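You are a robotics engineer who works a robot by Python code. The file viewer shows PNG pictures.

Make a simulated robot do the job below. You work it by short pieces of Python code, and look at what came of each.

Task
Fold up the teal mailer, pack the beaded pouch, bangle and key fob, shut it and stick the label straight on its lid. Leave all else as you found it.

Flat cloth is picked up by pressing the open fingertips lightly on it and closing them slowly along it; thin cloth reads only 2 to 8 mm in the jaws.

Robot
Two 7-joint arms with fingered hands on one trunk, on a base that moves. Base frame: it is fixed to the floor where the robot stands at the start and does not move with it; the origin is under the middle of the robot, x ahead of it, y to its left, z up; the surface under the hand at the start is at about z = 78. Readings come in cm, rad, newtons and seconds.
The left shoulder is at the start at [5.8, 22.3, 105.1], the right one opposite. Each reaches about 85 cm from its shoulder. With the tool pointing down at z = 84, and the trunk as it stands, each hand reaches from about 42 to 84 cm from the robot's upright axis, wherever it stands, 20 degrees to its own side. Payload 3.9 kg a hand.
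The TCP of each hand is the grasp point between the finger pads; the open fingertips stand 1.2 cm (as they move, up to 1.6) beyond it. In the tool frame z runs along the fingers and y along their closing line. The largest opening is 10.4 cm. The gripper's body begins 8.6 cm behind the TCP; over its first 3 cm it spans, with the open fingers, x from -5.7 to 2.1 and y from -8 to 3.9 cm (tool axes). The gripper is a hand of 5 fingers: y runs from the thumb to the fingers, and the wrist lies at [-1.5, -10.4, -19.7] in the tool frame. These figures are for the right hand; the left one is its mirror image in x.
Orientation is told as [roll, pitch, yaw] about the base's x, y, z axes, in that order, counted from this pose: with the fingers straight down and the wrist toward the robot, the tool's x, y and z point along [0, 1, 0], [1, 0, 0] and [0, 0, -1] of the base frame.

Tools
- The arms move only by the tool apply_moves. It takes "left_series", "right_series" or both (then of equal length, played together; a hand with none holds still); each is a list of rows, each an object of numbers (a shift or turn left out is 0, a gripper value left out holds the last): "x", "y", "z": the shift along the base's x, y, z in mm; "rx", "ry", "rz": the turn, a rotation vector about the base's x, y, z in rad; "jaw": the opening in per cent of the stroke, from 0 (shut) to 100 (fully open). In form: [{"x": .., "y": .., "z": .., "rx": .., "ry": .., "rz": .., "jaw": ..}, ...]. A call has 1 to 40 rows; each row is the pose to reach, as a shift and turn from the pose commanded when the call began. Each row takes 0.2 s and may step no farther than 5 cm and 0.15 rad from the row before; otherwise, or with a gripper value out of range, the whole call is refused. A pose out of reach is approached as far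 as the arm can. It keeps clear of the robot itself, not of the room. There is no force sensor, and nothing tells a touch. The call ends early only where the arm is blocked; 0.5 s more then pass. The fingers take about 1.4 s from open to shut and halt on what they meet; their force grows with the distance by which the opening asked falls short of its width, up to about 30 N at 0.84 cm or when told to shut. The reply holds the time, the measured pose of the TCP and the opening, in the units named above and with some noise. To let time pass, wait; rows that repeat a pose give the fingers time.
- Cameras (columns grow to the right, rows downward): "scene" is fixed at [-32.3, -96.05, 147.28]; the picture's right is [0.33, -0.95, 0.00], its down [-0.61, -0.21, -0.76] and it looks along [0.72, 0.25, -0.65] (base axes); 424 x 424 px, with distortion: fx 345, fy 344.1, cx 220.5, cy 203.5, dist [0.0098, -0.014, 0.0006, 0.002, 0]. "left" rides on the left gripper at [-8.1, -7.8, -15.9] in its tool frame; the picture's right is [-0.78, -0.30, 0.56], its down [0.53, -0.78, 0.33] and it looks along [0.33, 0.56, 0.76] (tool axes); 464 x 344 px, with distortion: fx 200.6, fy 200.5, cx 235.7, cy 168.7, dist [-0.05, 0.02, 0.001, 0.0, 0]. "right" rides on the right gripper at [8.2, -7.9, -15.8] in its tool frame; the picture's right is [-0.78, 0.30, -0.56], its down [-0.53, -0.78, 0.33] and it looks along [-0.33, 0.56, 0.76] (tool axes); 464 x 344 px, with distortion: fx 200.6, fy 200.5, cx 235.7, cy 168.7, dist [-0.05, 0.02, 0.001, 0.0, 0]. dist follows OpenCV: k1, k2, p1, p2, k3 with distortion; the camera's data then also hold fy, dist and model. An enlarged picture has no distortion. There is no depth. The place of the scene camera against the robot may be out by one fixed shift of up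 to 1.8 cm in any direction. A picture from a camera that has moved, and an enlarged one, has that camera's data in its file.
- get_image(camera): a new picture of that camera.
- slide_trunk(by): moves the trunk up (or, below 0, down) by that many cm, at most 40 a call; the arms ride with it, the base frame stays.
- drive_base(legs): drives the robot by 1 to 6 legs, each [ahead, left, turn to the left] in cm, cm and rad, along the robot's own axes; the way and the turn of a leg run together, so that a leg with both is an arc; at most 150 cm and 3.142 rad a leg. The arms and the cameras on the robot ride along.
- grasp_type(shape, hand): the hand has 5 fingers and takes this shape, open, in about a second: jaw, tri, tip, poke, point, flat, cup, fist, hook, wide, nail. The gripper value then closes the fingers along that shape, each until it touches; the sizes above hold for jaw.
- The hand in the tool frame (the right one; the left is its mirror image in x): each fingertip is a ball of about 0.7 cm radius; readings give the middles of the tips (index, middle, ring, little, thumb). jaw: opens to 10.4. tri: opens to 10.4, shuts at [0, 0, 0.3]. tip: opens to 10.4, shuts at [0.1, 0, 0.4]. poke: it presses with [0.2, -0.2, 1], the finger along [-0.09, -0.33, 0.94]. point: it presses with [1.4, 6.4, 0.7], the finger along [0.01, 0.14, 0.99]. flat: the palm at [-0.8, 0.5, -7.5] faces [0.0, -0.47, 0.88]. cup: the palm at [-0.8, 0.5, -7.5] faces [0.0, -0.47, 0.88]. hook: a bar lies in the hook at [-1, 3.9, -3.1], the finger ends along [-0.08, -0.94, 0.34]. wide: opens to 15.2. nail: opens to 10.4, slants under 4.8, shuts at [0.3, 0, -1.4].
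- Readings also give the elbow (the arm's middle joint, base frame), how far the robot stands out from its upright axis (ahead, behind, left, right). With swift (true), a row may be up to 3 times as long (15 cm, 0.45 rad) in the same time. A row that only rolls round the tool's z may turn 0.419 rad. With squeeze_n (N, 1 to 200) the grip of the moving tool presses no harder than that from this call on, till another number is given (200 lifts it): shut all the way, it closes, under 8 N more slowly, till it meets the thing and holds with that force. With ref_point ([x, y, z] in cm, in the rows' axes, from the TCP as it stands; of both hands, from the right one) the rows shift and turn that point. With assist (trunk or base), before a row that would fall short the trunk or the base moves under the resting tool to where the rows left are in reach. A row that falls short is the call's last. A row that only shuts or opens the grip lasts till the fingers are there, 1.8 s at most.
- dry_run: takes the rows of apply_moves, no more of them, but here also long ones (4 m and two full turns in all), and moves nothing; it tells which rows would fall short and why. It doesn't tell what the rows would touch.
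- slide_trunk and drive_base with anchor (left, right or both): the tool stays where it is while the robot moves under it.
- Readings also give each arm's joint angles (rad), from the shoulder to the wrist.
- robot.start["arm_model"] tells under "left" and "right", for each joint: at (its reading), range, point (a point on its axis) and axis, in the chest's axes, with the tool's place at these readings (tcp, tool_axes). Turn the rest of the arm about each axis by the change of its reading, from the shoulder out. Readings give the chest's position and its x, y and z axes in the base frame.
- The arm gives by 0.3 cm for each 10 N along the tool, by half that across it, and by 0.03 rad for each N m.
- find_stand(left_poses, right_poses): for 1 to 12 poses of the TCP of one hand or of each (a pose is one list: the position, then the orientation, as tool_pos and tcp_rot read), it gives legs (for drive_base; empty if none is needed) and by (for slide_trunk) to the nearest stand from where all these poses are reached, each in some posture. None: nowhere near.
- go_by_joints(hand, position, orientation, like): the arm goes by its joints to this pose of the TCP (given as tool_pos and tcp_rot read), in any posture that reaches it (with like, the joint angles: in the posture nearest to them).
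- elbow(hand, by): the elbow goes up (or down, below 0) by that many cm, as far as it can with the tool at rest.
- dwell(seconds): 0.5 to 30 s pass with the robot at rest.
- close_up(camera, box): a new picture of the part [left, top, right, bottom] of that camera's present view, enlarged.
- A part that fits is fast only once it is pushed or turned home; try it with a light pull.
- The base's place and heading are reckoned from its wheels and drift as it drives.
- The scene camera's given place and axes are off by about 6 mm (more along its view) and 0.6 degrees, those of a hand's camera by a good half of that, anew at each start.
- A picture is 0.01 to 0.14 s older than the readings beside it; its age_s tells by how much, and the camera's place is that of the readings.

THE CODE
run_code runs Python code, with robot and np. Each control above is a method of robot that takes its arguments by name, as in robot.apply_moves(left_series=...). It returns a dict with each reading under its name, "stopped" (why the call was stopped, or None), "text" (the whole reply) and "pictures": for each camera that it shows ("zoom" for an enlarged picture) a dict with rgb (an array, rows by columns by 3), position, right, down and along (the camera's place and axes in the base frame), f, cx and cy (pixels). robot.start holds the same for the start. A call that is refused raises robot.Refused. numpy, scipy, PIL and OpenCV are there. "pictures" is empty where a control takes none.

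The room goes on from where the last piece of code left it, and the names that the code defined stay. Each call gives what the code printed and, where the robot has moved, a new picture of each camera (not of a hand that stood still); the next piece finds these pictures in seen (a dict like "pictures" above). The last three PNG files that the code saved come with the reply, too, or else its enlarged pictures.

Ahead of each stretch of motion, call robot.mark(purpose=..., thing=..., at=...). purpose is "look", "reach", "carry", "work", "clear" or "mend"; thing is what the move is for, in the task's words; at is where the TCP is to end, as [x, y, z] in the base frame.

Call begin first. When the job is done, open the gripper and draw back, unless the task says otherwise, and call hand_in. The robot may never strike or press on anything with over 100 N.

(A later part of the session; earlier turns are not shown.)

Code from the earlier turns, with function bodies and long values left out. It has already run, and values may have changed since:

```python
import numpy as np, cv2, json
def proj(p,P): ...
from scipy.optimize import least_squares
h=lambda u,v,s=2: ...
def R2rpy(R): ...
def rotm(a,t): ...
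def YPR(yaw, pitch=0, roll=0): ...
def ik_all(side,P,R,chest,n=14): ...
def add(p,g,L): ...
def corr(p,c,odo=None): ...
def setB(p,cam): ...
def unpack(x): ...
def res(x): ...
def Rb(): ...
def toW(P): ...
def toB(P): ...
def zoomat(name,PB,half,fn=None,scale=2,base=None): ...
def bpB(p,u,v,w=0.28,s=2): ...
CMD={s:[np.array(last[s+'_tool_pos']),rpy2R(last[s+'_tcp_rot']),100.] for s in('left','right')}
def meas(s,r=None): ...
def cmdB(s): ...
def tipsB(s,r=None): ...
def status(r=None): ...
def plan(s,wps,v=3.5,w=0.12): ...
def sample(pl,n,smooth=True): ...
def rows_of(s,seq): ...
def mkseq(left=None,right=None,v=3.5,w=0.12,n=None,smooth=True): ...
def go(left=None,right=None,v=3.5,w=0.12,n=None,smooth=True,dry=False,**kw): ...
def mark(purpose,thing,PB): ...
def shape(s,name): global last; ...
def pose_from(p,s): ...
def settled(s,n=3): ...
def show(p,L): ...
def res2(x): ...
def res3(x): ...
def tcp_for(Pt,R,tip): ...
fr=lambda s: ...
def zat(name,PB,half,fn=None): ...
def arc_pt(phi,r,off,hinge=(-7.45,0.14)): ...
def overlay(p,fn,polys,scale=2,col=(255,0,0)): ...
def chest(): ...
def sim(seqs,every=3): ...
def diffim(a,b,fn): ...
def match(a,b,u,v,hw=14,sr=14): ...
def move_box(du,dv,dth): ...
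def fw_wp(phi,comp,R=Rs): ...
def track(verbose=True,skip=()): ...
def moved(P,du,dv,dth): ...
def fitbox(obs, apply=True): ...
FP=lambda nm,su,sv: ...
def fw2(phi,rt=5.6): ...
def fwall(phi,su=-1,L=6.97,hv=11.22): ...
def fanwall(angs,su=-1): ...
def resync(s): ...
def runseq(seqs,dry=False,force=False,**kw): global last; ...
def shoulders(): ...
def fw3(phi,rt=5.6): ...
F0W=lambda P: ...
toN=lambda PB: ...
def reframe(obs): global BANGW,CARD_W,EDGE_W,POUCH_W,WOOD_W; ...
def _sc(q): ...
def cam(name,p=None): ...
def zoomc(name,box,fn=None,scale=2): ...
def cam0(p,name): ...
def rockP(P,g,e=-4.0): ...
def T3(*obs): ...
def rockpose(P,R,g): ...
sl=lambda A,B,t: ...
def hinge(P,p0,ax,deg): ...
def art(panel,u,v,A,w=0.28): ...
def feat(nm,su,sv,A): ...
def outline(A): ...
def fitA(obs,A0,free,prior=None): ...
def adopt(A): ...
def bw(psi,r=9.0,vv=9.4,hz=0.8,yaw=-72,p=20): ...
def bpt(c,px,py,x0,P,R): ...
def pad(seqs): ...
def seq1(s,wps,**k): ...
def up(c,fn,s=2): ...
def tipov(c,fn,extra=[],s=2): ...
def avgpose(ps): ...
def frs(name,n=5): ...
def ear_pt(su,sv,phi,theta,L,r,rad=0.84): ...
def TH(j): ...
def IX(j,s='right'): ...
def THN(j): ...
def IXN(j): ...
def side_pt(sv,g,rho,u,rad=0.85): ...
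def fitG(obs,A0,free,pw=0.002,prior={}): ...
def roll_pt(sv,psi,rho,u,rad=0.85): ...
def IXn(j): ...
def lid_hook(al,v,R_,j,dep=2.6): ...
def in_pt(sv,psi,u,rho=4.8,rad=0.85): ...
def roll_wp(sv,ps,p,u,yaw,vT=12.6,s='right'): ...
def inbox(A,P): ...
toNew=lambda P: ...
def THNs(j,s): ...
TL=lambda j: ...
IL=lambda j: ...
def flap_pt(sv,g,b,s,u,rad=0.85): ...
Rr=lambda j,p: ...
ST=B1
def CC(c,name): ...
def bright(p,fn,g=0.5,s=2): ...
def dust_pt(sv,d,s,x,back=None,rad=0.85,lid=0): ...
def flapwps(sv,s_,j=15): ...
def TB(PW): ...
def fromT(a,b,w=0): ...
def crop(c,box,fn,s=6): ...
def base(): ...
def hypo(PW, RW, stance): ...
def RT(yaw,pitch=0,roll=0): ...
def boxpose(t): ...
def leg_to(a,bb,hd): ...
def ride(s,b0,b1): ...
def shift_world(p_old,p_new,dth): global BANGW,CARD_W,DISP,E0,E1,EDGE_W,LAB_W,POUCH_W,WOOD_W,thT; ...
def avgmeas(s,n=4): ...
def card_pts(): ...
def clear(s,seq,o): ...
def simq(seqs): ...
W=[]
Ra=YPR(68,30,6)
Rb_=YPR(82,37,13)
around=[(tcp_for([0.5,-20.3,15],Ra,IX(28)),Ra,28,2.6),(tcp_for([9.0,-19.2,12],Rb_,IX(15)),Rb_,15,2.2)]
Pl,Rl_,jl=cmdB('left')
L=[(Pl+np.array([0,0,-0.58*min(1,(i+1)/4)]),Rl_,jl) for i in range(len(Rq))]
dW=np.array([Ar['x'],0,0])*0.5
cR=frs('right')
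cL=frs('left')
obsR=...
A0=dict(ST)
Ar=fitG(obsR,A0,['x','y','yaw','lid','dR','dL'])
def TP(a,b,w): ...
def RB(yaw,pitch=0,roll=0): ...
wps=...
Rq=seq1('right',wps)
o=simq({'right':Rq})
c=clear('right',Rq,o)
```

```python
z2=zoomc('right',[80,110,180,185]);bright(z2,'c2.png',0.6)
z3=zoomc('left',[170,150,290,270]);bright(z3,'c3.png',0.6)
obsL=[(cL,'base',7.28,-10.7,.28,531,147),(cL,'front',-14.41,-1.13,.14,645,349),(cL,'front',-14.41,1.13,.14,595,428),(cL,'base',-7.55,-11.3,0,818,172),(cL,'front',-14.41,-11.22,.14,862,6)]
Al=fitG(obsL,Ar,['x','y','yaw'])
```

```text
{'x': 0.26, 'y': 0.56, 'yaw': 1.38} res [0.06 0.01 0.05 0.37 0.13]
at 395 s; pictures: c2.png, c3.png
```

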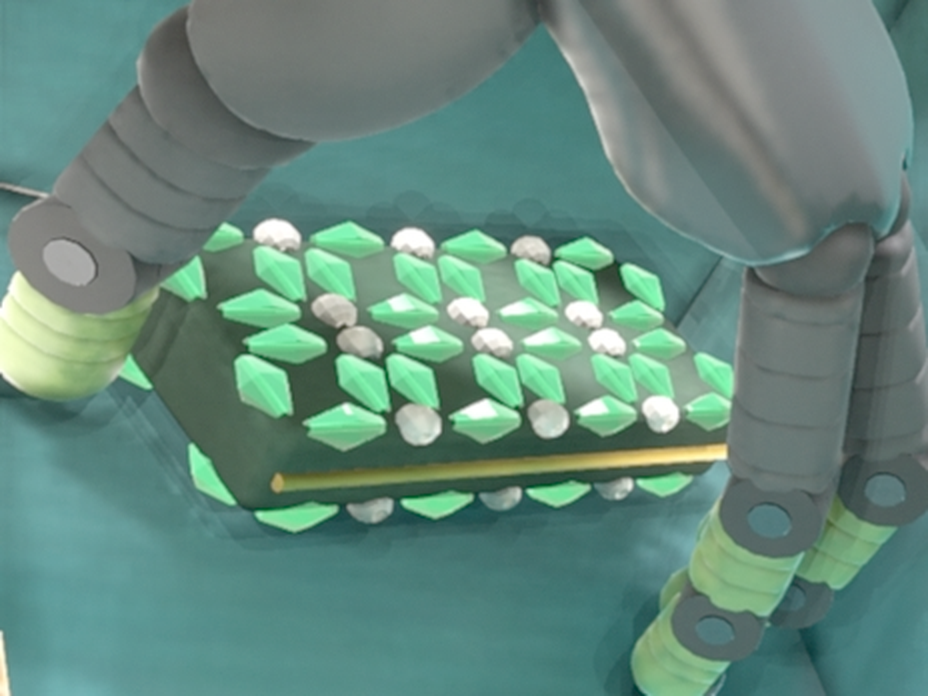

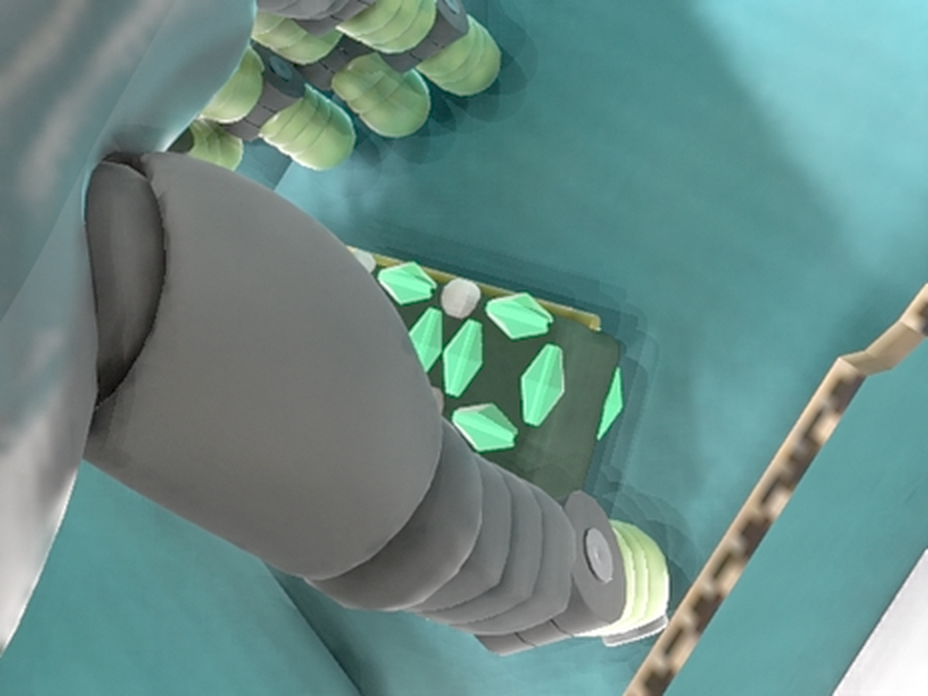

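```python
beads={(-1,-2.12):(419,424),(0,-2.12):(547,419),(1,-2.12):(659,414),(-1,2.12):(277,235),(0,2.12):(412,242),(1,2.12):(531,249),(-1,-.37):(360,342),(0,-.37):(491,342),(1,-.37):(606,342),(-1,.37):(334,311),(0,.37):(467,313),(1,.37):(584,315)}
def fitpouch(c,beads,A):
    def f(x):
        Rz=rotm([0,0,1],x[2]);return np.concatenate([proj(c,toW(Rz@[i*2.39,k,0]+[x[0],x[1],2.6]))[0]-h(*p) for (i,k),p in beads.items()])
    s=least_squares(f,[1,6,0.3]);x=s.x;Rz=rotm([0,0,1],x[2]);print('res',np.abs(s.fun).max().round(1))
    print('centre',inbox(A,[x[0],x[1],0]),'dir',np.degrees(x[2])-A['yaw'],[inbox(A,Rz@[i*4.7,k*2.35,0]+[x[0],x[1],0])[:2].tolist() for i in(1,-1) for k in(1,-1)]);return x
xp=fitpouch(z2,beads,Ar);print(inbox(Al,bpB(z3,461,297,2.6)),inbox(Ar,bpB(z2,419,424,2.6)))
```

```text
res 1.6
centre [1.1  6.52 0.  ] dir 18.94815269962058 [[4.78, 10.27], [6.31, 5.83], [-4.11, 7.22], [-2.58, 2.77]]
[-0.58  3.97  2.6 ] [-0.48  3.67  2.6 ]
at 395 s; pictures: none, as the robot has not moved
```

```python
A=dict(Ar);A.update(x=0.4,y=0.7,yaw=1.55);adopt(A);ST.update(dR=58,dL=55,lid=2,back=89)
wps=[(np.array([0.5,-18,13]),YPR(50,25),20,1.6),(TP(-44,30,14.5),RB(22,18),30,3.0),(TP(-54,39,12.5),RB(-35,18),38,3.0),(TP(-62,45.3,9),RB(-66,20),42,2.2)]
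Rq=seq1('right',wps)
Pl,Rl_,jl=cmdB('left')
L=seq1('left',[(Pl+[0,0,4],Rl_,80,1.4),(Pl+[-1.5,-0.3,11.5],YPR(-32,4),70,2.4),(np.array([-9,13,15]),YPR(-48,18),40,2.6),(np.array([-5,22,15]),YPR(-70,32),18,2.2)])
L=[(Pl,Rl_,jl)]*4+list(L)
sq=pad({'left':L,'right':Rq});o=simq(sq);c=clear('right',sq['right'],o)
for i in range(0,len(sq['left']),3):
    q,pts,e=o['left'][i];print(i,'L',sq['left'][i][0].round(0),'elbow',pts[3].round(0),'wrist',pts[5].round(0),q.round(1),round(e,1),' R q',o['right'][i][0].round(1))
assert max(e for s in o for _,_,e in o[s])<0.2 and c[:,0].min()>11
mark('reach','bangle',TP(-70.4,50.2,1.5))
r=runseq(sq);status()
cR=frs('right');up(cR,'c1.png')
```

```text
min: arm axis-card, cam-card, tcp-card, elbow w, cam-wall, wrist-wall [15.1 24.5 15.5 10.9 11.7 22.1] at rows [25 27 23  0 27 27] max err 0.0
0 L [-0.  3.  0.] elbow [-8. 39. 14.] wrist [-9. 10. 20.] [ 0.9  0.3 -1.4  2.   0.3 -1.5  1.1] 0.0  R q [ 0.1  0.7  0.1  2.   1.6 -1.2 -0.8]
3 L [-0.  3.  0.] elbow [-8. 39. 14.] wrist [-9. 10. 20.] [ 0.9  0.3 -1.4  2.   0.3 -1.5  1.1] 0.0  R q [ 0.1  0.8  0.2  2.   1.6 -1.2 -0.7]
6 L [-0.  3.  4.] elbow [-7. 39. 15.] wrist [-9. 10. 23.] [ 0.9  0.2 -1.3  2.   0.3 -1.6  1.1] 0.0  R q [-0.   0.8  0.4  2.1  1.5 -1.1 -0.5]
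9 L [-1.  3. 11.] elbow [-5. 37. 17.] wrist [-10.  10.  30.] [ 1.   0.2 -1.2  2.1  0.4 -1.7  1.1] 0.0  R q [-0.1  0.8  0.4  2.2  1.2 -1.1 -0.1]
12 L [-5.  6. 14.] elbow [-5. 41. 18.] wrist [-15.  16.  31.] [ 1.   0.3 -1.2  2.4  0.4 -1.7  1.1] 0.0  R q [-0.1  0.8  0.4  2.3  0.8 -1.2  0.2]
15 L [-9. 13. 15.] elbow [-14.  47.  11.] wrist [-12.  23.  30.] [ 0.6  0.5 -0.8  2.5  0.5 -1.5  0.5] 5.6  R q [ 0.   0.7  0.4  2.3  0.5 -1.4  0.5]
18 L [-7. 19. 15.] elbow [-29.  51.   7.] wrist [-10.  37.  26.] [ 0.   0.5 -0.   2.5  1.2 -1.3 -0.3] 3.0  R q [ 0.1  0.7  0.2  2.2  0.2 -1.6  0.7]
21 L [-5. 22. 15.] elbow [-31.  53.   8.] wrist [-10.  41.  26.] [-0.   0.5  0.1  2.5  1.4 -1.2 -0.5] 0.0  R q [ 0.3  0.7  0.1  2.  -0.1 -1.7  0.9]
24 L [-5. 22. 15.] elbow [-31.  53.   8.] wrist [-10.  41.  26.] [-0.   0.5  0.1  2.5  1.4 -1.2 -0.5] 0.0  R q [ 0.5  0.6  0.   1.7 -0.3 -1.7  1. ]
27 L [-5. 22. 15.] elbow [-31.  53.   8.] wrist [-10.  41.  26.] [-0.   0.5  0.1  2.5  1.4 -1.2 -0.5] 0.0  R q [ 0.6  0.6 -0.   1.4 -0.5 -1.7  1.2]
Traceback (most recent call last):
  File "code193", line 10, in <module>
    assert max(e for s in o for _,_,e in o[s])<0.2 and c[:,0].min()>11
           ^^^^^^^^^^^^^^^^^^^^^^^^^^^^^^^^^^^^^^^^^^^^^^^^^^^^^^^^^^^
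AssertionError
at 395 s; pictures: none, as the robot has not moved
```

```python
print(shoulders())
L=seq1('left',[(Pl+[0,0,4],Rl_,80,1.4),(np.array([-1.5,3.2,11.3]),YPR(-45,4),62,2.4),(np.array([-5,11,12.5]),YPR(-82,14),38,2.4),(np.array([-4,21,13.5]),YPR(-85,30),18,2.2)])
L=[(Pl,Rl_,jl)]*4+list(L)
sq=pad({'left':L,'right':Rq});o=simq(sq);c=clear('right',sq['right'],o)
for i in range(0,len(sq['left']),3):
    q,pts,e=o['left'][i];print(i,'L',sq['left'][i][0].round(0),'elbow',pts[3].round(0),TB(toW(pts[3])).round(0),'wrist',pts[5].round(0),q.round(1),round(e,1))
assert max(e for s in o for _,_,e in o[s])<0.2 and c[:,0].min()>11
mark('reach','bangle',TP(-70.4,50.2,1.5))
r=runseq(sq);status()
cR=frs('right');up(cR,'c1.png')
```

```text
{'left': array([-31.8 ,  35.31,  35.68]), 'right': array([-36.55,  -9.04,  35.71])}
min: arm axis-card, cam-card, tcp-card, elbow w, cam-wall, wrist-wall [15.1 24.5 15.5 10.9 11.7 22.1] at rows [25 27 23  0 27 27] max err 0.0
0 L [-0.  3.  0.] elbow [-8. 39. 14.] [ 11. -13.] wrist [-9. 10. 20.] [ 0.9  0.3 -1.4  2.   0.3 -1.5  1.1] 0.0
3 L [-0.  3.  0.] elbow [-8. 39. 14.] [ 11. -13.] wrist [-9. 10. 20.] [ 0.9  0.3 -1.4  2.   0.3 -1.5  1.1] 0.0
6 L [-0.  3.  4.] elbow [-7. 39. 15.] [ 11. -12.] wrist [-9. 10. 23.] [ 0.9  0.2 -1.3  2.   0.3 -1.6  1.1] 0.0
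9 L [-1.  3. 11.] elbow [-4. 40. 18.] [ 13. -11.] wrist [-9. 12. 30.] [ 1.   0.3 -1.2  2.2  0.6 -1.6  0.9] 0.0
12 L [-4.  6. 12.] elbow [-6. 47. 19.] [ 18. -16.] wrist [-8. 18. 30.] [ 1.   0.5 -1.2  2.3  0.8 -1.3  0.6] 0.0
15 L [-5. 11. 13.] elbow [-10.  56.  22.] [ 23. -24.] wrist [-6. 26. 29.] [ 1.   0.8 -1.1  2.3  1.2 -0.9  0.1] 0.0
18 L [-5. 17. 13.] elbow [-17.  63.  26.] [ 26. -34.] wrist [-5. 35. 27.] [ 0.9  1.1 -1.1  2.3  1.6 -0.6 -0.4] 0.0
21 L [-4. 21. 14.] elbow [-21.  65.  28.] [ 26. -38.] wrist [-4. 40. 25.] [ 0.7  1.3 -1.   2.3  2.1 -0.5 -0.9] 0.0
24 L [-4. 21. 14.] elbow [-21.  65.  28.] [ 26. -38.] wrist [-4. 40. 25.] [ 0.7  1.3 -1.   2.3  2.1 -0.5 -0.9] 0.0
27 L [-4. 21. 14.] elbow [-21.  65.  28.] [ 26. -38.] wrist [-4. 40. 25.] [ 0.7  1.3 -1.   2.3  2.1 -0.5 -0.9] 0.0
t 401.6 stopped None
left jaw tcpB [-4.1  21.18 13.62] meas-cmd [-0.1   0.18  0.12] rot [0.004, -0.006, 0.002] open 1.71 elbowB [-21.  65.  27.] q [ 0.7   1.28 -0.92  2.3   2.05 -0.55 -0.94]
   tips tool [[-0.58, 1.62, 0.43], [1.11, 1.54, 0.33], [2.81, 1.68, 0.15], [4.25, 1.96, -1.22], [0.04, -1.66, 0.21]] 
   tipsB [[-4.53, 19.51, 14.05], [-2.86, 19.78, 14.11], [-1.17, 19.9, 14.35], [0.22, 20.47, 15.68], [-4.17, 22.51, 12.62]]
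right jaw tcpB [  4.15 -53.27   8.91] meas-cmd [-0.06 -0.15 -0.09] rot [-0.0, 0.004, 0.003] open 4.27 elbowB [-23. -29.  14.] q [ 0.61  0.59  0.02  1.4  -0.47 -1.71  1.17]
   tips tool [[0.59, 2.78, 0.37], [-1.05, 2.86, 0.35], [-2.79, 2.92, 0.06], [-4.22, 3.07, -1.22], [0.0, -2.94, 0.31]] 
   tipsB [[4.38, -56.06, 9.52], [2.75, -55.92, 9.57], [1.03, -55.65, 9.87], [-0.34, -55.17, 11.13], [4.5, -50.64, 7.62]]
right pos sd [0. 0. 0.] ang sd [0. 0. 0.]
at 402 s; pictures: scene, right, left, c1.png
```

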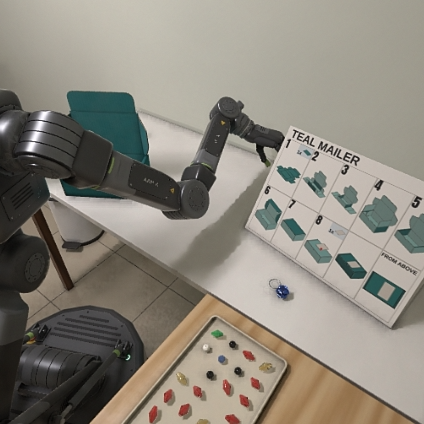

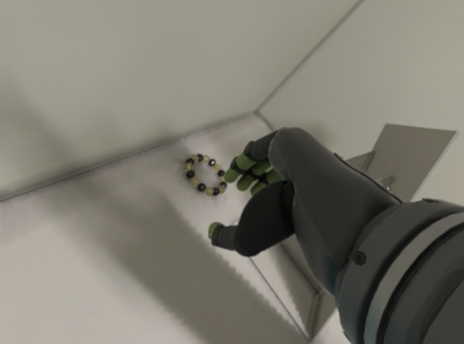

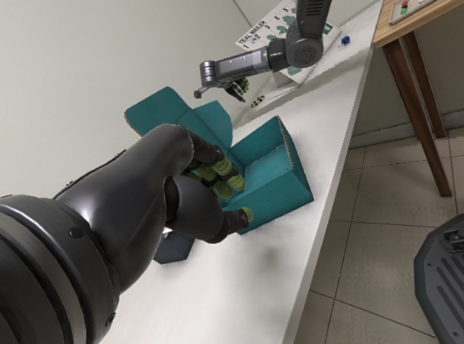

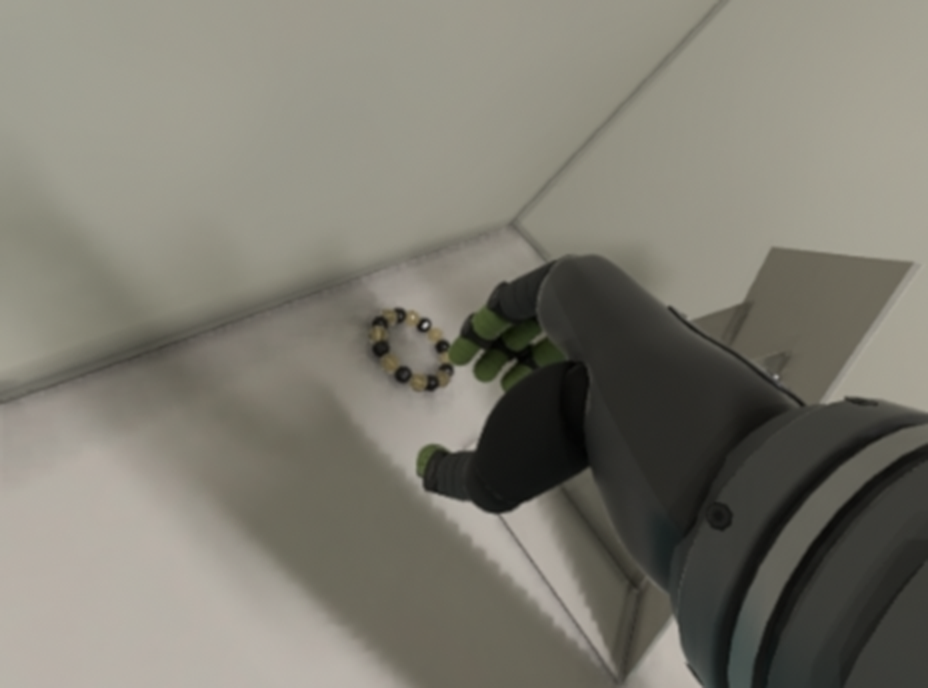

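```python
z2=zoomc('right',[170,140,250,200],'c2.png');z3=zoomc('left',[225,75,285,120],'c3.png')
for nm,px,py,w in(('foot',468,446,.2),('wall',0,403,0),('wall2',512,225,0),('cardBL',620,684,0.2),('cardTR',773,247,26.7)): print(nm,TB(toW(bpB(cR,px,py,w))))
```

```text
foot [-70.39  41.14]
wall [-51.74  57.75]
wall2 [-118.66   58.1 ]
cardBL [-65.61  22.6 ]
cardTR [-113.31   29.1 ]
at 402 s; pictures: c2.png, c3.png
```

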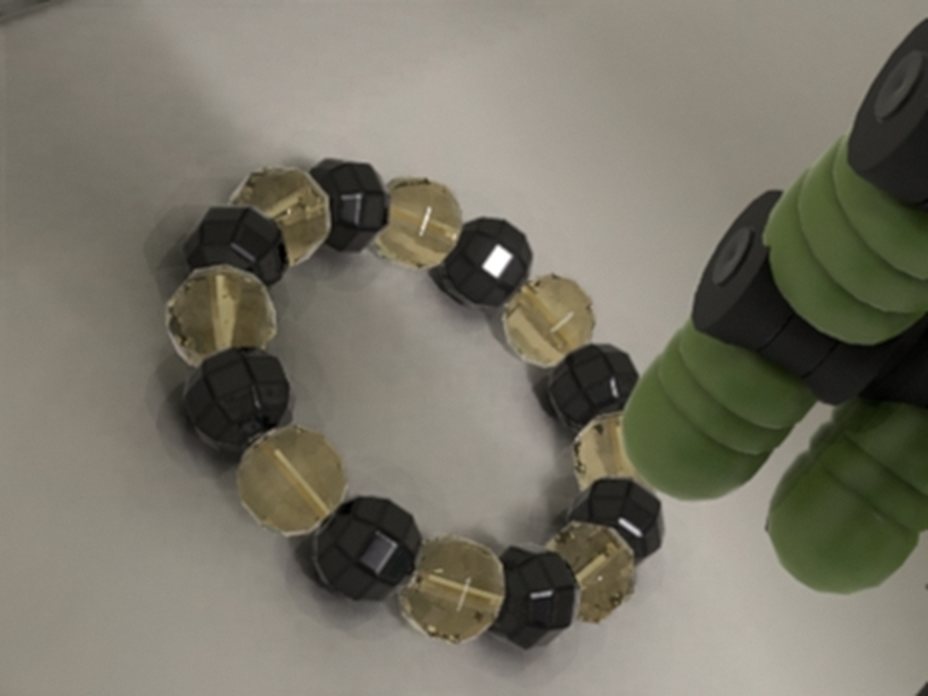

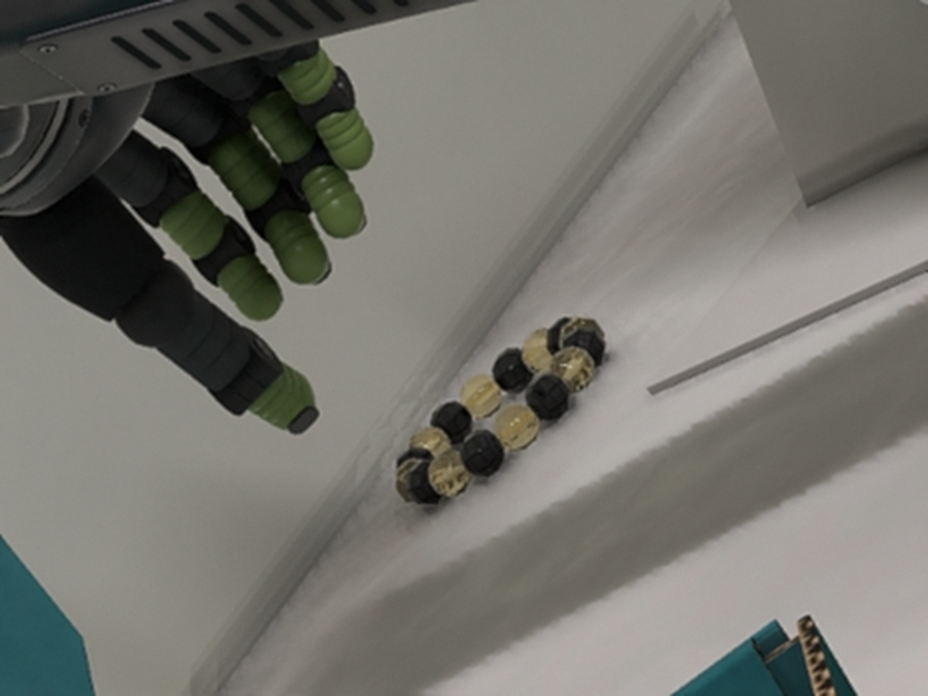

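```python
bp_=[(292,480),(367,548),(452,589),(528,597),(588,572),(615,523),(612,457),(594,388),(548,320),(487,262),(415,222),(344,205),(281,215),(237,256),(221,319),(240,399)]
for w in(0.6,0.7):
    Q=np.array([TB(toW(bpB(z2,*p,w))) for p in bp_]);c=Q.mean(0);print(w,c,np.linalg.norm(Q-c,axis=1).round(2))
print(Q.round(2))
print('bead dia',np.linalg.norm(bpB(z2,238,480,.65)-toB(z2['position']))*109/2/z2['f'])
cz=T3((z2,*np.mean(bp_,0)),(z3,500,410));print(cz,TB(toW(cz[0])))
tp=tipsB('right');overlay(z2,'c2.png',[[p] for p in tp]);overlay(z3,'c3.png',[[p] for p in tp])
```

```text
0.6 [-73.06  49.8 ] [3.4  3.41 3.41 3.42 3.43 3.38 3.27 3.38 3.38 3.42 3.4  3.4  3.4  3.38 3.4  3.41]
0.7 [-72.94  49.78] [3.38 3.39 3.4  3.4  3.41 3.37 3.25 3.37 3.37 3.4  3.39 3.39 3.38 3.36 3.38 3.39]
[[-69.56  49.9 ]
 [-69.76  48.59]
 [-70.46  47.45]
 [-71.52  46.68]
 [-72.87  46.37]
 [-74.11  46.63]
 [-75.15  47.39]
 [-76.    48.39]
 [-76.3   49.67]
 [-76.13  50.96]
 [-75.42  52.08]
 [-74.37  52.85]
 [-73.1   53.16]
 [-71.76  52.93]
 [-70.63  52.26]
 [-69.85  51.19]]
bead dia 1.4411078217917683
(array([  2.05, -65.16,   0.38]), [0.14, 0.14]) [-73.39  49.77]
at 402 s; pictures: c2.png, c3.png
```

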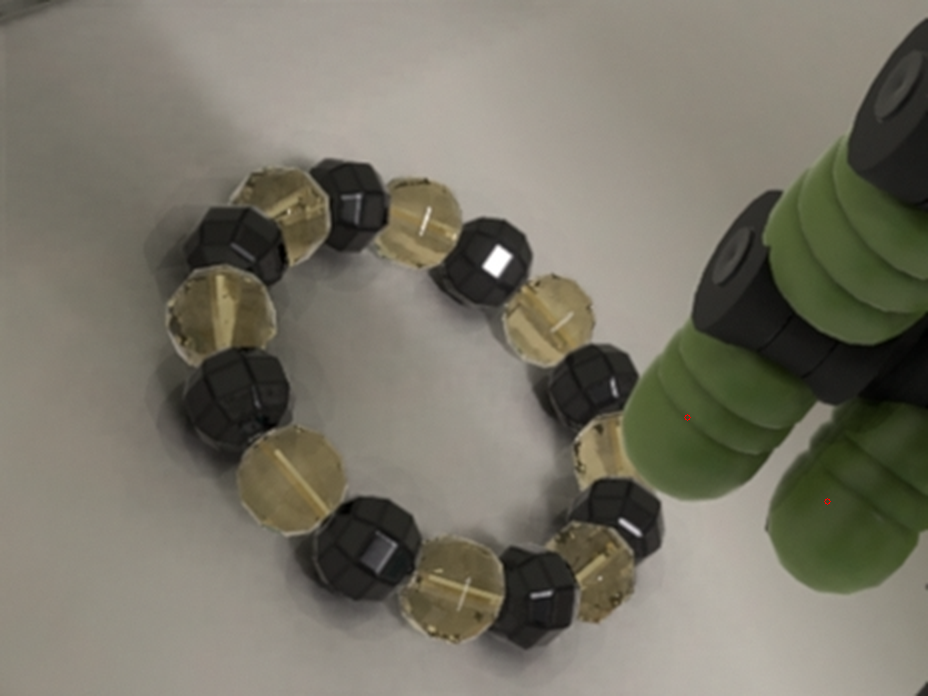

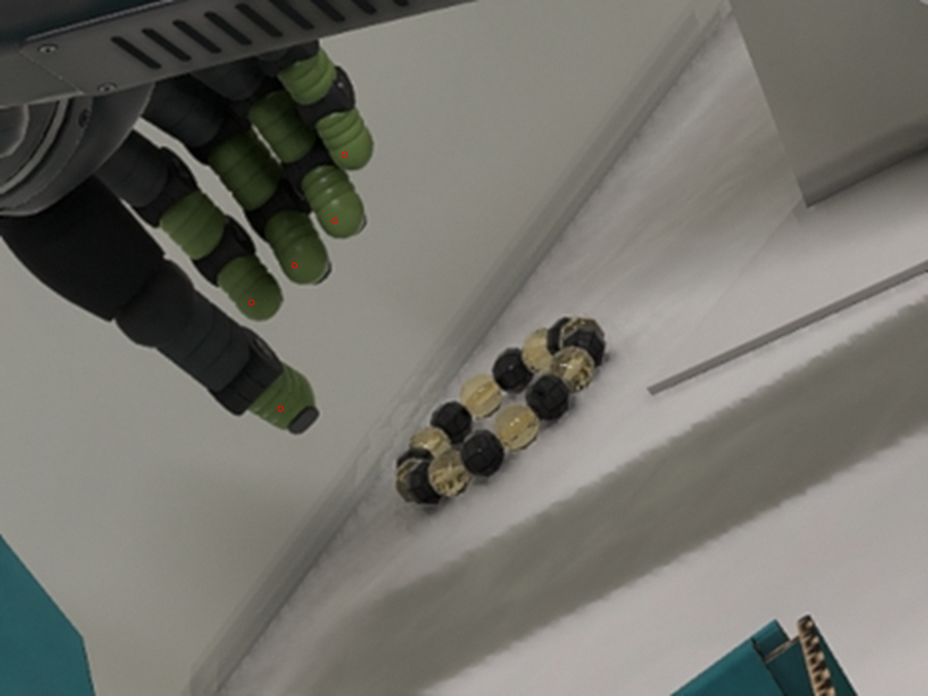

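```python
BC=np.array([-73.15,49.8]);yw=-63;Rg=RB(yw,9,-7)
rim=TP(*(BC-3.4*np.array([np.sin(np.radians(yw)),np.cos(np.radians(yw))])),0)
G=rim-(Rg@[-0.2,0.05,0.3])*[1,1,0]+[0,0,1.33]
def tipsAt(P,R,j): 
    f=j/100;T=np.array([[.6,.7+5.2*f,.37],[-1.1,.7+5.2*f,.4],[-2.75,.8+5.2*f,0],[-4.25,1+4.7*f,-1.25],[0,-.8-5.2*f,.28]]);return P+T@R.T
Cb=TP(*BC,0)
for j in(34,15): T=tipsAt(G,Rg,j);print(j,'w',T[:,2].round(2),'radial',np.linalg.norm((T-Cb)[:,:2],axis=1).round(2))
Rq=seq1('right',[(G+[0,0,4.2]+TP(1.5,-1,0)-TP(0,0,0),Rg,35,1.8),(G+[0,0,2.2],Rg,34,1.0)]);o=simq({'right':Rq});c=clear('right',Rq,o)
assert c[:,0].min()>9.3 and c[:,4].min()>5
mark('reach','bangle',G)
r=runseq({'right':Rq});status()
z2=zoomc('right',[170,150,290,260],'c2.png');z3=zoomc('left',[225,75,285,120],'c3.png');print(TB(toW(toB(r['right_elbow']))))
```

```text
34 w [1.28 1.46 2.06 3.48 0.66] radial [1.3  1.32 2.63 3.95 5.99]
15 w [1.12 1.3  1.91 3.34 0.81] radial [2.14 2.16 3.13 4.3  5.02]
min: arm axis-card, cam-card, tcp-card, elbow w, cam-wall, wrist-wall [10.3 21.5 17.1 13.9  6.7 16.4] at rows [7 3 0 0 7 7] max err 0.0
t 403.7 stopped None
left jaw tcpB [-4.08 21.14 13.62] meas-cmd [-0.08  0.14  0.12] rot [0.006, -0.006, 0.003] open 1.71 elbowB [-21.  65.  27.] q [ 0.7   1.28 -0.92  2.3   2.05 -0.55 -0.94]
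   tips tool [[-0.58, 1.62, 0.43], [1.11, 1.54, 0.33], [2.81, 1.68, 0.15], [4.25, 1.96, -1.22], [0.04, -1.66, 0.21]] 
   tipsB [[-4.52, 19.48, 14.05], [-2.85, 19.75, 14.11], [-1.15, 19.87, 14.34], [0.23, 20.43, 15.68], [-4.16, 22.48, 12.62]]
right jaw tcpB [  2.84 -61.39   3.33] meas-cmd [ 0.13  0.11 -0.2 ] rot [0.003, 0.004, 0.003] open 3.67 elbowB [-20. -31.  18.] q [ 0.78  0.67  0.08  0.92 -0.31 -1.44  1.01]
   tips tool [[0.61, 2.51, 0.42], [-1.08, 2.54, 0.39], [-2.81, 2.53, 0.08], [-4.2, 2.84, -1.27], [0.01, -2.6, 0.28]] 
   tipsB [[3.24, -63.98, 3.23], [1.57, -63.87, 3.48], [-0.1, -63.68, 4.0], [-1.31, -63.69, 5.54], [2.96, -58.87, 2.66]]
[-56.45  12.88]
at 404 s; pictures: scene, right, c2.png, c3.png
```

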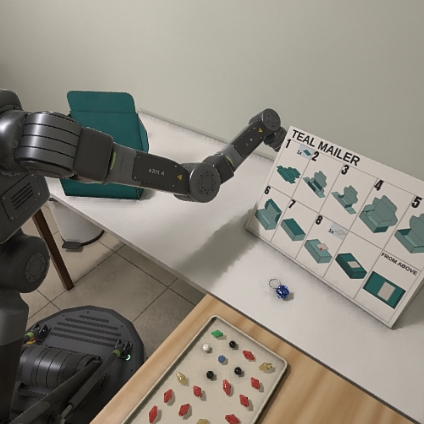

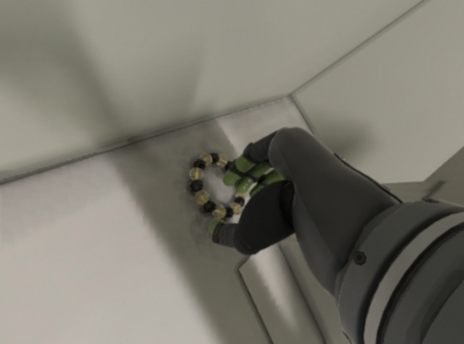

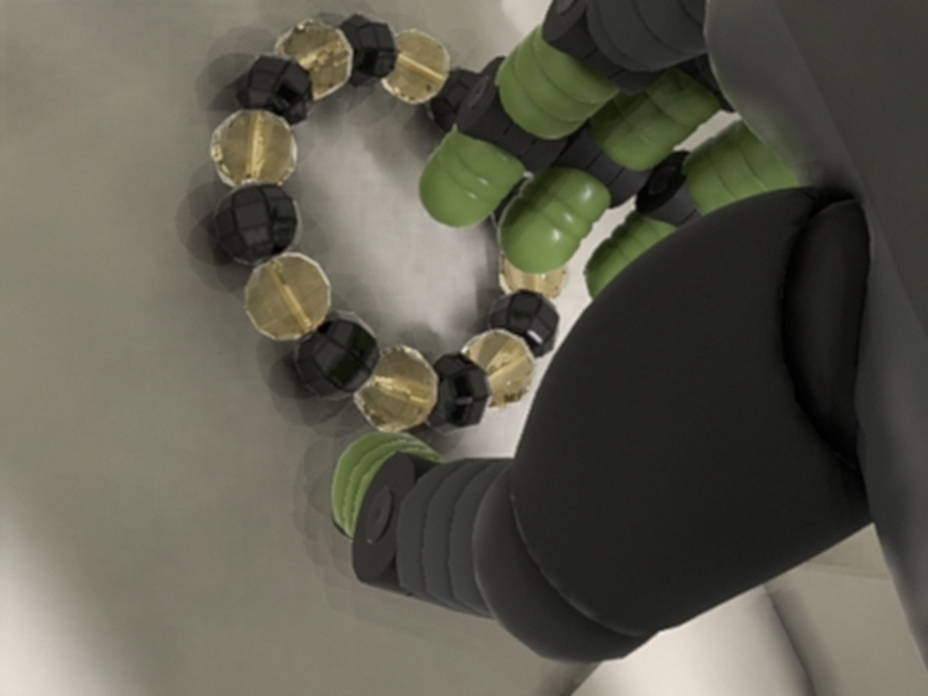

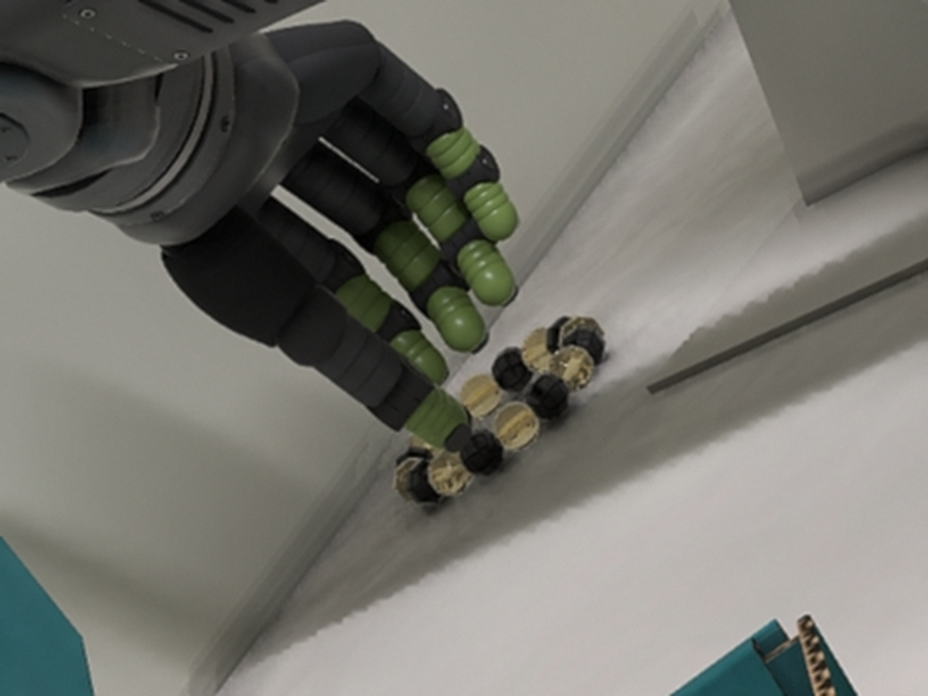

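```python
Q=np.array([TB(toW(bpB(z2,*p,0.72))) for p in [(288,297),(336,354),(396,389),(254,149),(257,223),(415,66),(499,368),(524,322)]])
s_=least_squares(lambda c:np.linalg.norm(Q-c,axis=1)-3.4,BC);print(s_.x,s_.fun.round(2))
dB=TP(*s_.x,0)-TP(*BC,0);assert np.linalg.norm(dB)<0.8
G2=G+dB*0.8+[-0.1,-0.08,0.15]
Rq=[(G2+[0,0,1.2],Rg,34),(G2+[0,0,0.4],Rg,34),(G2,Rg,34),(G2,Rg,0),(G2,Rg,0),(G2,Rg,0)]
r=runseq({'right':Rq},squeeze_n=9);print(r['right_opening'],r['right_fingertips'],tipsB('right')[:,2])
z2=zoomc('right',[170,150,290,260],'c1.png')
mark('carry','bangle',[0.5,-4,2])
Rq=[(G2+[0,0,0.4],Rg,0),(G2+[0,0,1.2],Rg,0),(G2+[0,0.4,2.5],Rg,0),(G2+[0,1.2,4.0],Rg,0)]
r=runseq({'right':Rq});print(r['right_opening'],r['right_fingertips'])
z2=zoomc('right',[170,150,290,260],'c2.png');z3=zoomc('left',[225,75,285,120],'c3.png')
```

```text
[-72.92  49.95] [-0.01 -0.01 -0.01 -0.03 -0.   -0.04  0.   -0.05]
0.36 [[0.53, 0.7, 0.43], [-1.09, 0.62, 0.45], [-2.73, 0.4, -0.02], [-4.3, 0.34, -1.23], [-0.12, -1.34, 0.31]] [1.33 1.49 2.12 3.49 1.21]
0.0 [[0.59, 0.4, 0.29], [-1.14, 0.27, 0.38], [-2.69, 0.37, 0.05], [-4.33, 0.65, -1.18], [-0.04, -0.85, 0.25]]
at 408 s; pictures: scene, right, c1.png, c2.png, c3.png
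```

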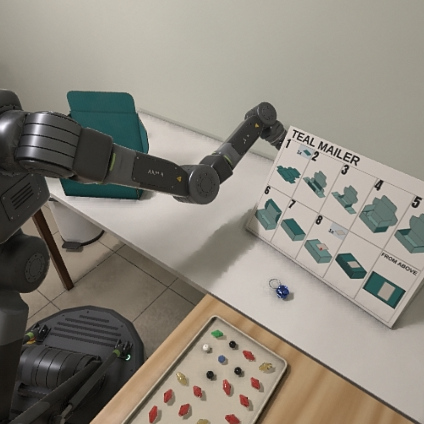

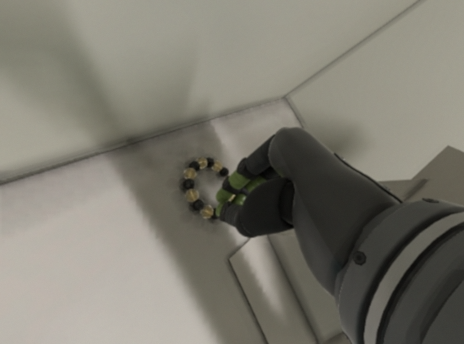

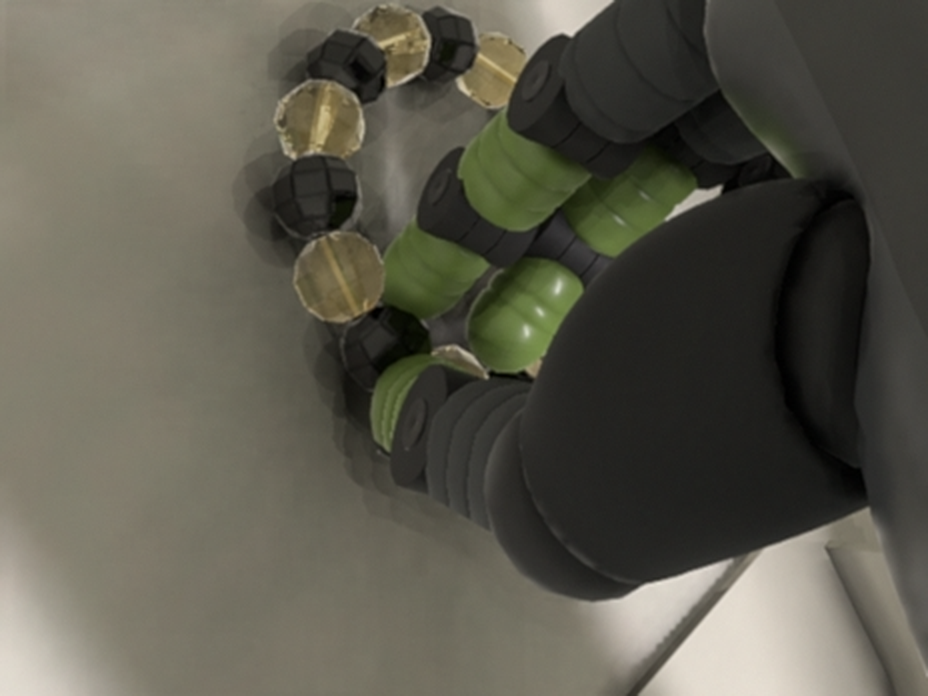

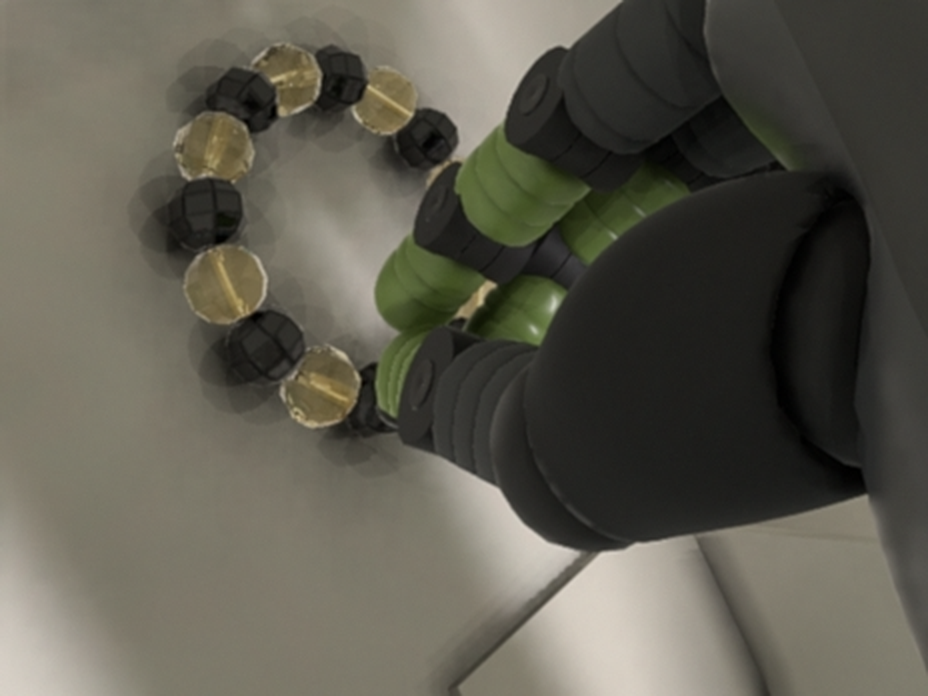

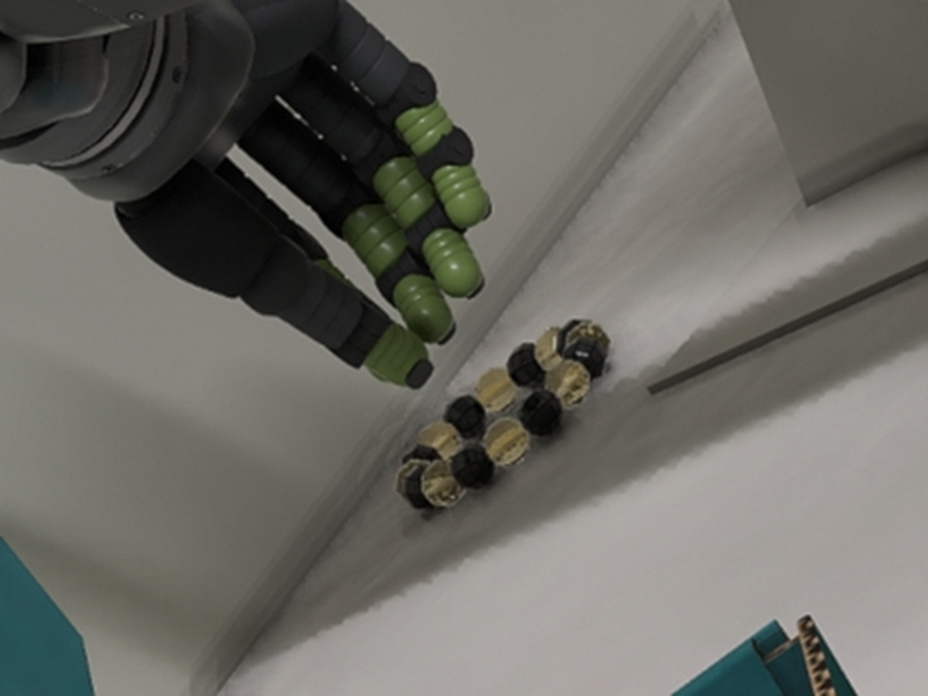

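```python
z2=zoomc('right',[170,150,290,260],'c2.png')
pts_=[(226,285),(266,346),(320,386),(206,213),(214,147),(242,100),(286,78),(385,100),(426,139)]
Q=np.array([TB(toW(bpB(z2,*p,0.72))) for p in pts_])
s_=least_squares(lambda c:np.linalg.norm(Q-c[:2],axis=1)-c[2],np.r_[BC,3.4]);print(s_.x,s_.fun.round(2));BC=s_.x[:2]
status()
```

```text
[-72.43  49.44   3.37] [-0.01  0.01 -0.    0.01 -0.01  0.01 -0.01  0.02 -0.01]
t 407.9 stopped None
left jaw tcpB [-4.09 21.16 13.62] meas-cmd [-0.09  0.16  0.12] rot [0.006, -0.006, 0.002] open 1.71 elbowB [-21.  65.  27.] q [ 0.7   1.28 -0.92  2.3   2.05 -0.55 -0.94]
   tips tool [[-0.58, 1.62, 0.43], [1.11, 1.54, 0.33], [2.81, 1.68, 0.15], [4.25, 1.96, -1.22], [0.04, -1.66, 0.21]] 
   tipsB [[-4.53, 19.49, 14.05], [-2.86, 19.76, 14.11], [-1.16, 19.88, 14.34], [0.23, 20.44, 15.68], [-4.17, 22.49, 12.62]]
right jaw tcpB [  2.7  -60.32   5.28] meas-cmd [-0.11 -0.03 -0.2 ] rot [0.001, 0.001, 0.003] open 0.0 elbowB [-21. -32.  17.] q [ 0.76  0.67  0.09  1.01 -0.31 -1.52  0.99]
   tips tool [[0.59, 0.4, 0.29], [-1.14, 0.27, 0.38], [-2.69, 0.37, 0.05], [-4.33, 0.65, -1.18], [-0.04, -0.85, 0.25]] 
   tipsB [[3.22, -60.8, 4.99], [1.51, -60.55, 5.09], [0.01, -60.48, 5.62], [-1.46, -60.45, 7.07], [2.68, -59.51, 4.91]]
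at 408 s; pictures: c2.png
```

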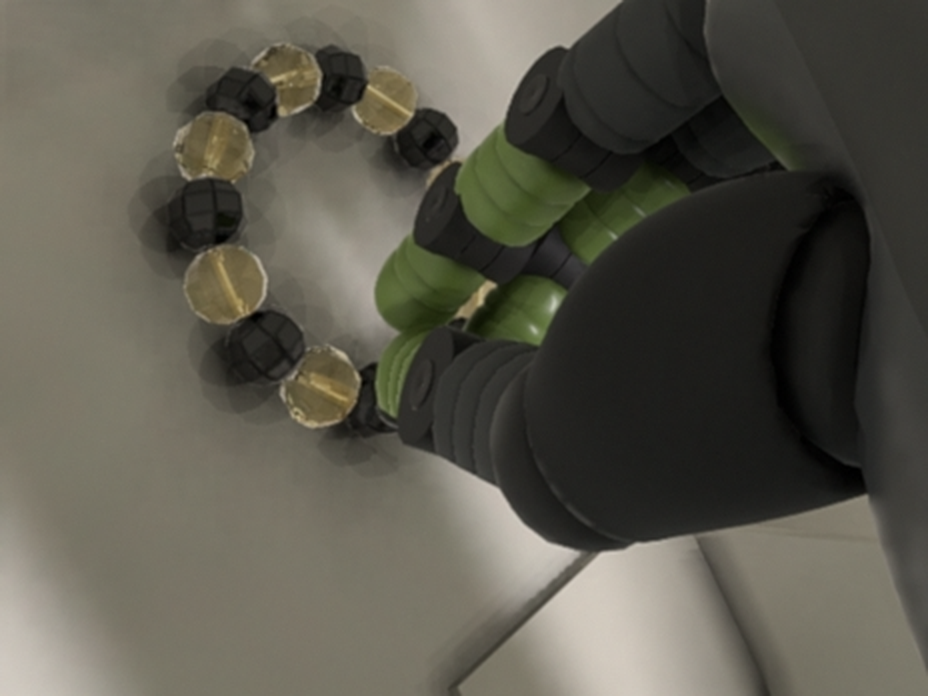

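```python
yw=-69;Rg=RB(yw,2,0)
rim=TP(*(BC-3.38*np.array([np.sin(np.radians(yw)),np.cos(np.radians(yw))])),0)
G=rim-(Rg@[0.15,-0.03,-1.45])*[1,1,0]+[-0.08,-0.05,-0.62]
wps=[(G+[0,0,3.6],Rg,30,0.8),(G+[0,0,1.9],Rg,28,0.8)]
print(cmdB('right')[0],G)
mark('mend','bangle',G)
shape('right','nail')
Rq=seq1('right',wps);o=simq({'right':Rq});c=clear('right',Rq,o)
n=len(Rq);Rq=[(P,R,min(j,max(28,100-22*(i+1)))) for i,(P,R,j) in enumerate(Rq)]+[Rq[-1]]*2
assert c[:,0].min()>8.3 and c[:,4].min()>4.5
r=runseq({'right':Rq},squeeze_n=5);status()
z2=zoomc('right',[170,150,290,260],'c2.png');z3=zoomc('left',[215,60,295,120],'c3.png');cL=frs('left');up(cL,'c1.png')
```

```text
[  2.81 -60.29   5.48] [  2.65 -60.95  -0.62]
min: arm axis-card, cam-card, tcp-card, elbow w, cam-wall, wrist-wall [ 9.  20.4 20.2 17.3  6.6 16.6] at rows [7 5 0 8 6 5] max err 0.0
t 411.9 stopped None
left jaw tcpB [-4.1  21.14 13.62] meas-cmd [-0.1   0.14  0.12] rot [0.005, -0.006, 0.001] open 1.71 elbowB [-21.  65.  27.] q [ 0.7   1.28 -0.92  2.3   2.05 -0.55 -0.94]
   tips tool [[-0.58, 1.62, 0.43], [1.11, 1.54, 0.33], [2.81, 1.68, 0.15], [4.25, 1.96, -1.22], [0.04, -1.66, 0.21]] 
   tipsB [[-4.53, 19.47, 14.05], [-2.86, 19.74, 14.11], [-1.17, 19.86, 14.34], [0.22, 20.42, 15.68], [-4.17, 22.47, 12.62]]
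right nail tcpB [  2.72 -60.82   1.18] meas-cmd [ 0.07  0.13 -0.1 ] rot [0.001, -0.001, -0.0] open 2.87 elbowB [-20. -31.  17.] q [ 0.76  0.65  0.19  0.89 -0.26 -1.44  1.1 ]
   tips tool [[0.22, 2.15, -1.32], [-0.87, -0.46, -4.74], [-2.47, -0.68, -5.49], [-3.65, -0.84, -6.12], [0.29, -2.23, -1.52]] 
   tipsB [[2.55, -62.93, 2.58], [1.98, -60.05, 5.91], [0.45, -59.51, 6.65], [-0.68, -59.11, 7.27], [3.43, -58.63, 2.63]]
left pos sd [0. 0. 0.] ang sd [0. 0. 0.]
at 412 s; pictures: scene, right, c2.png, c3.png, c1.png
```

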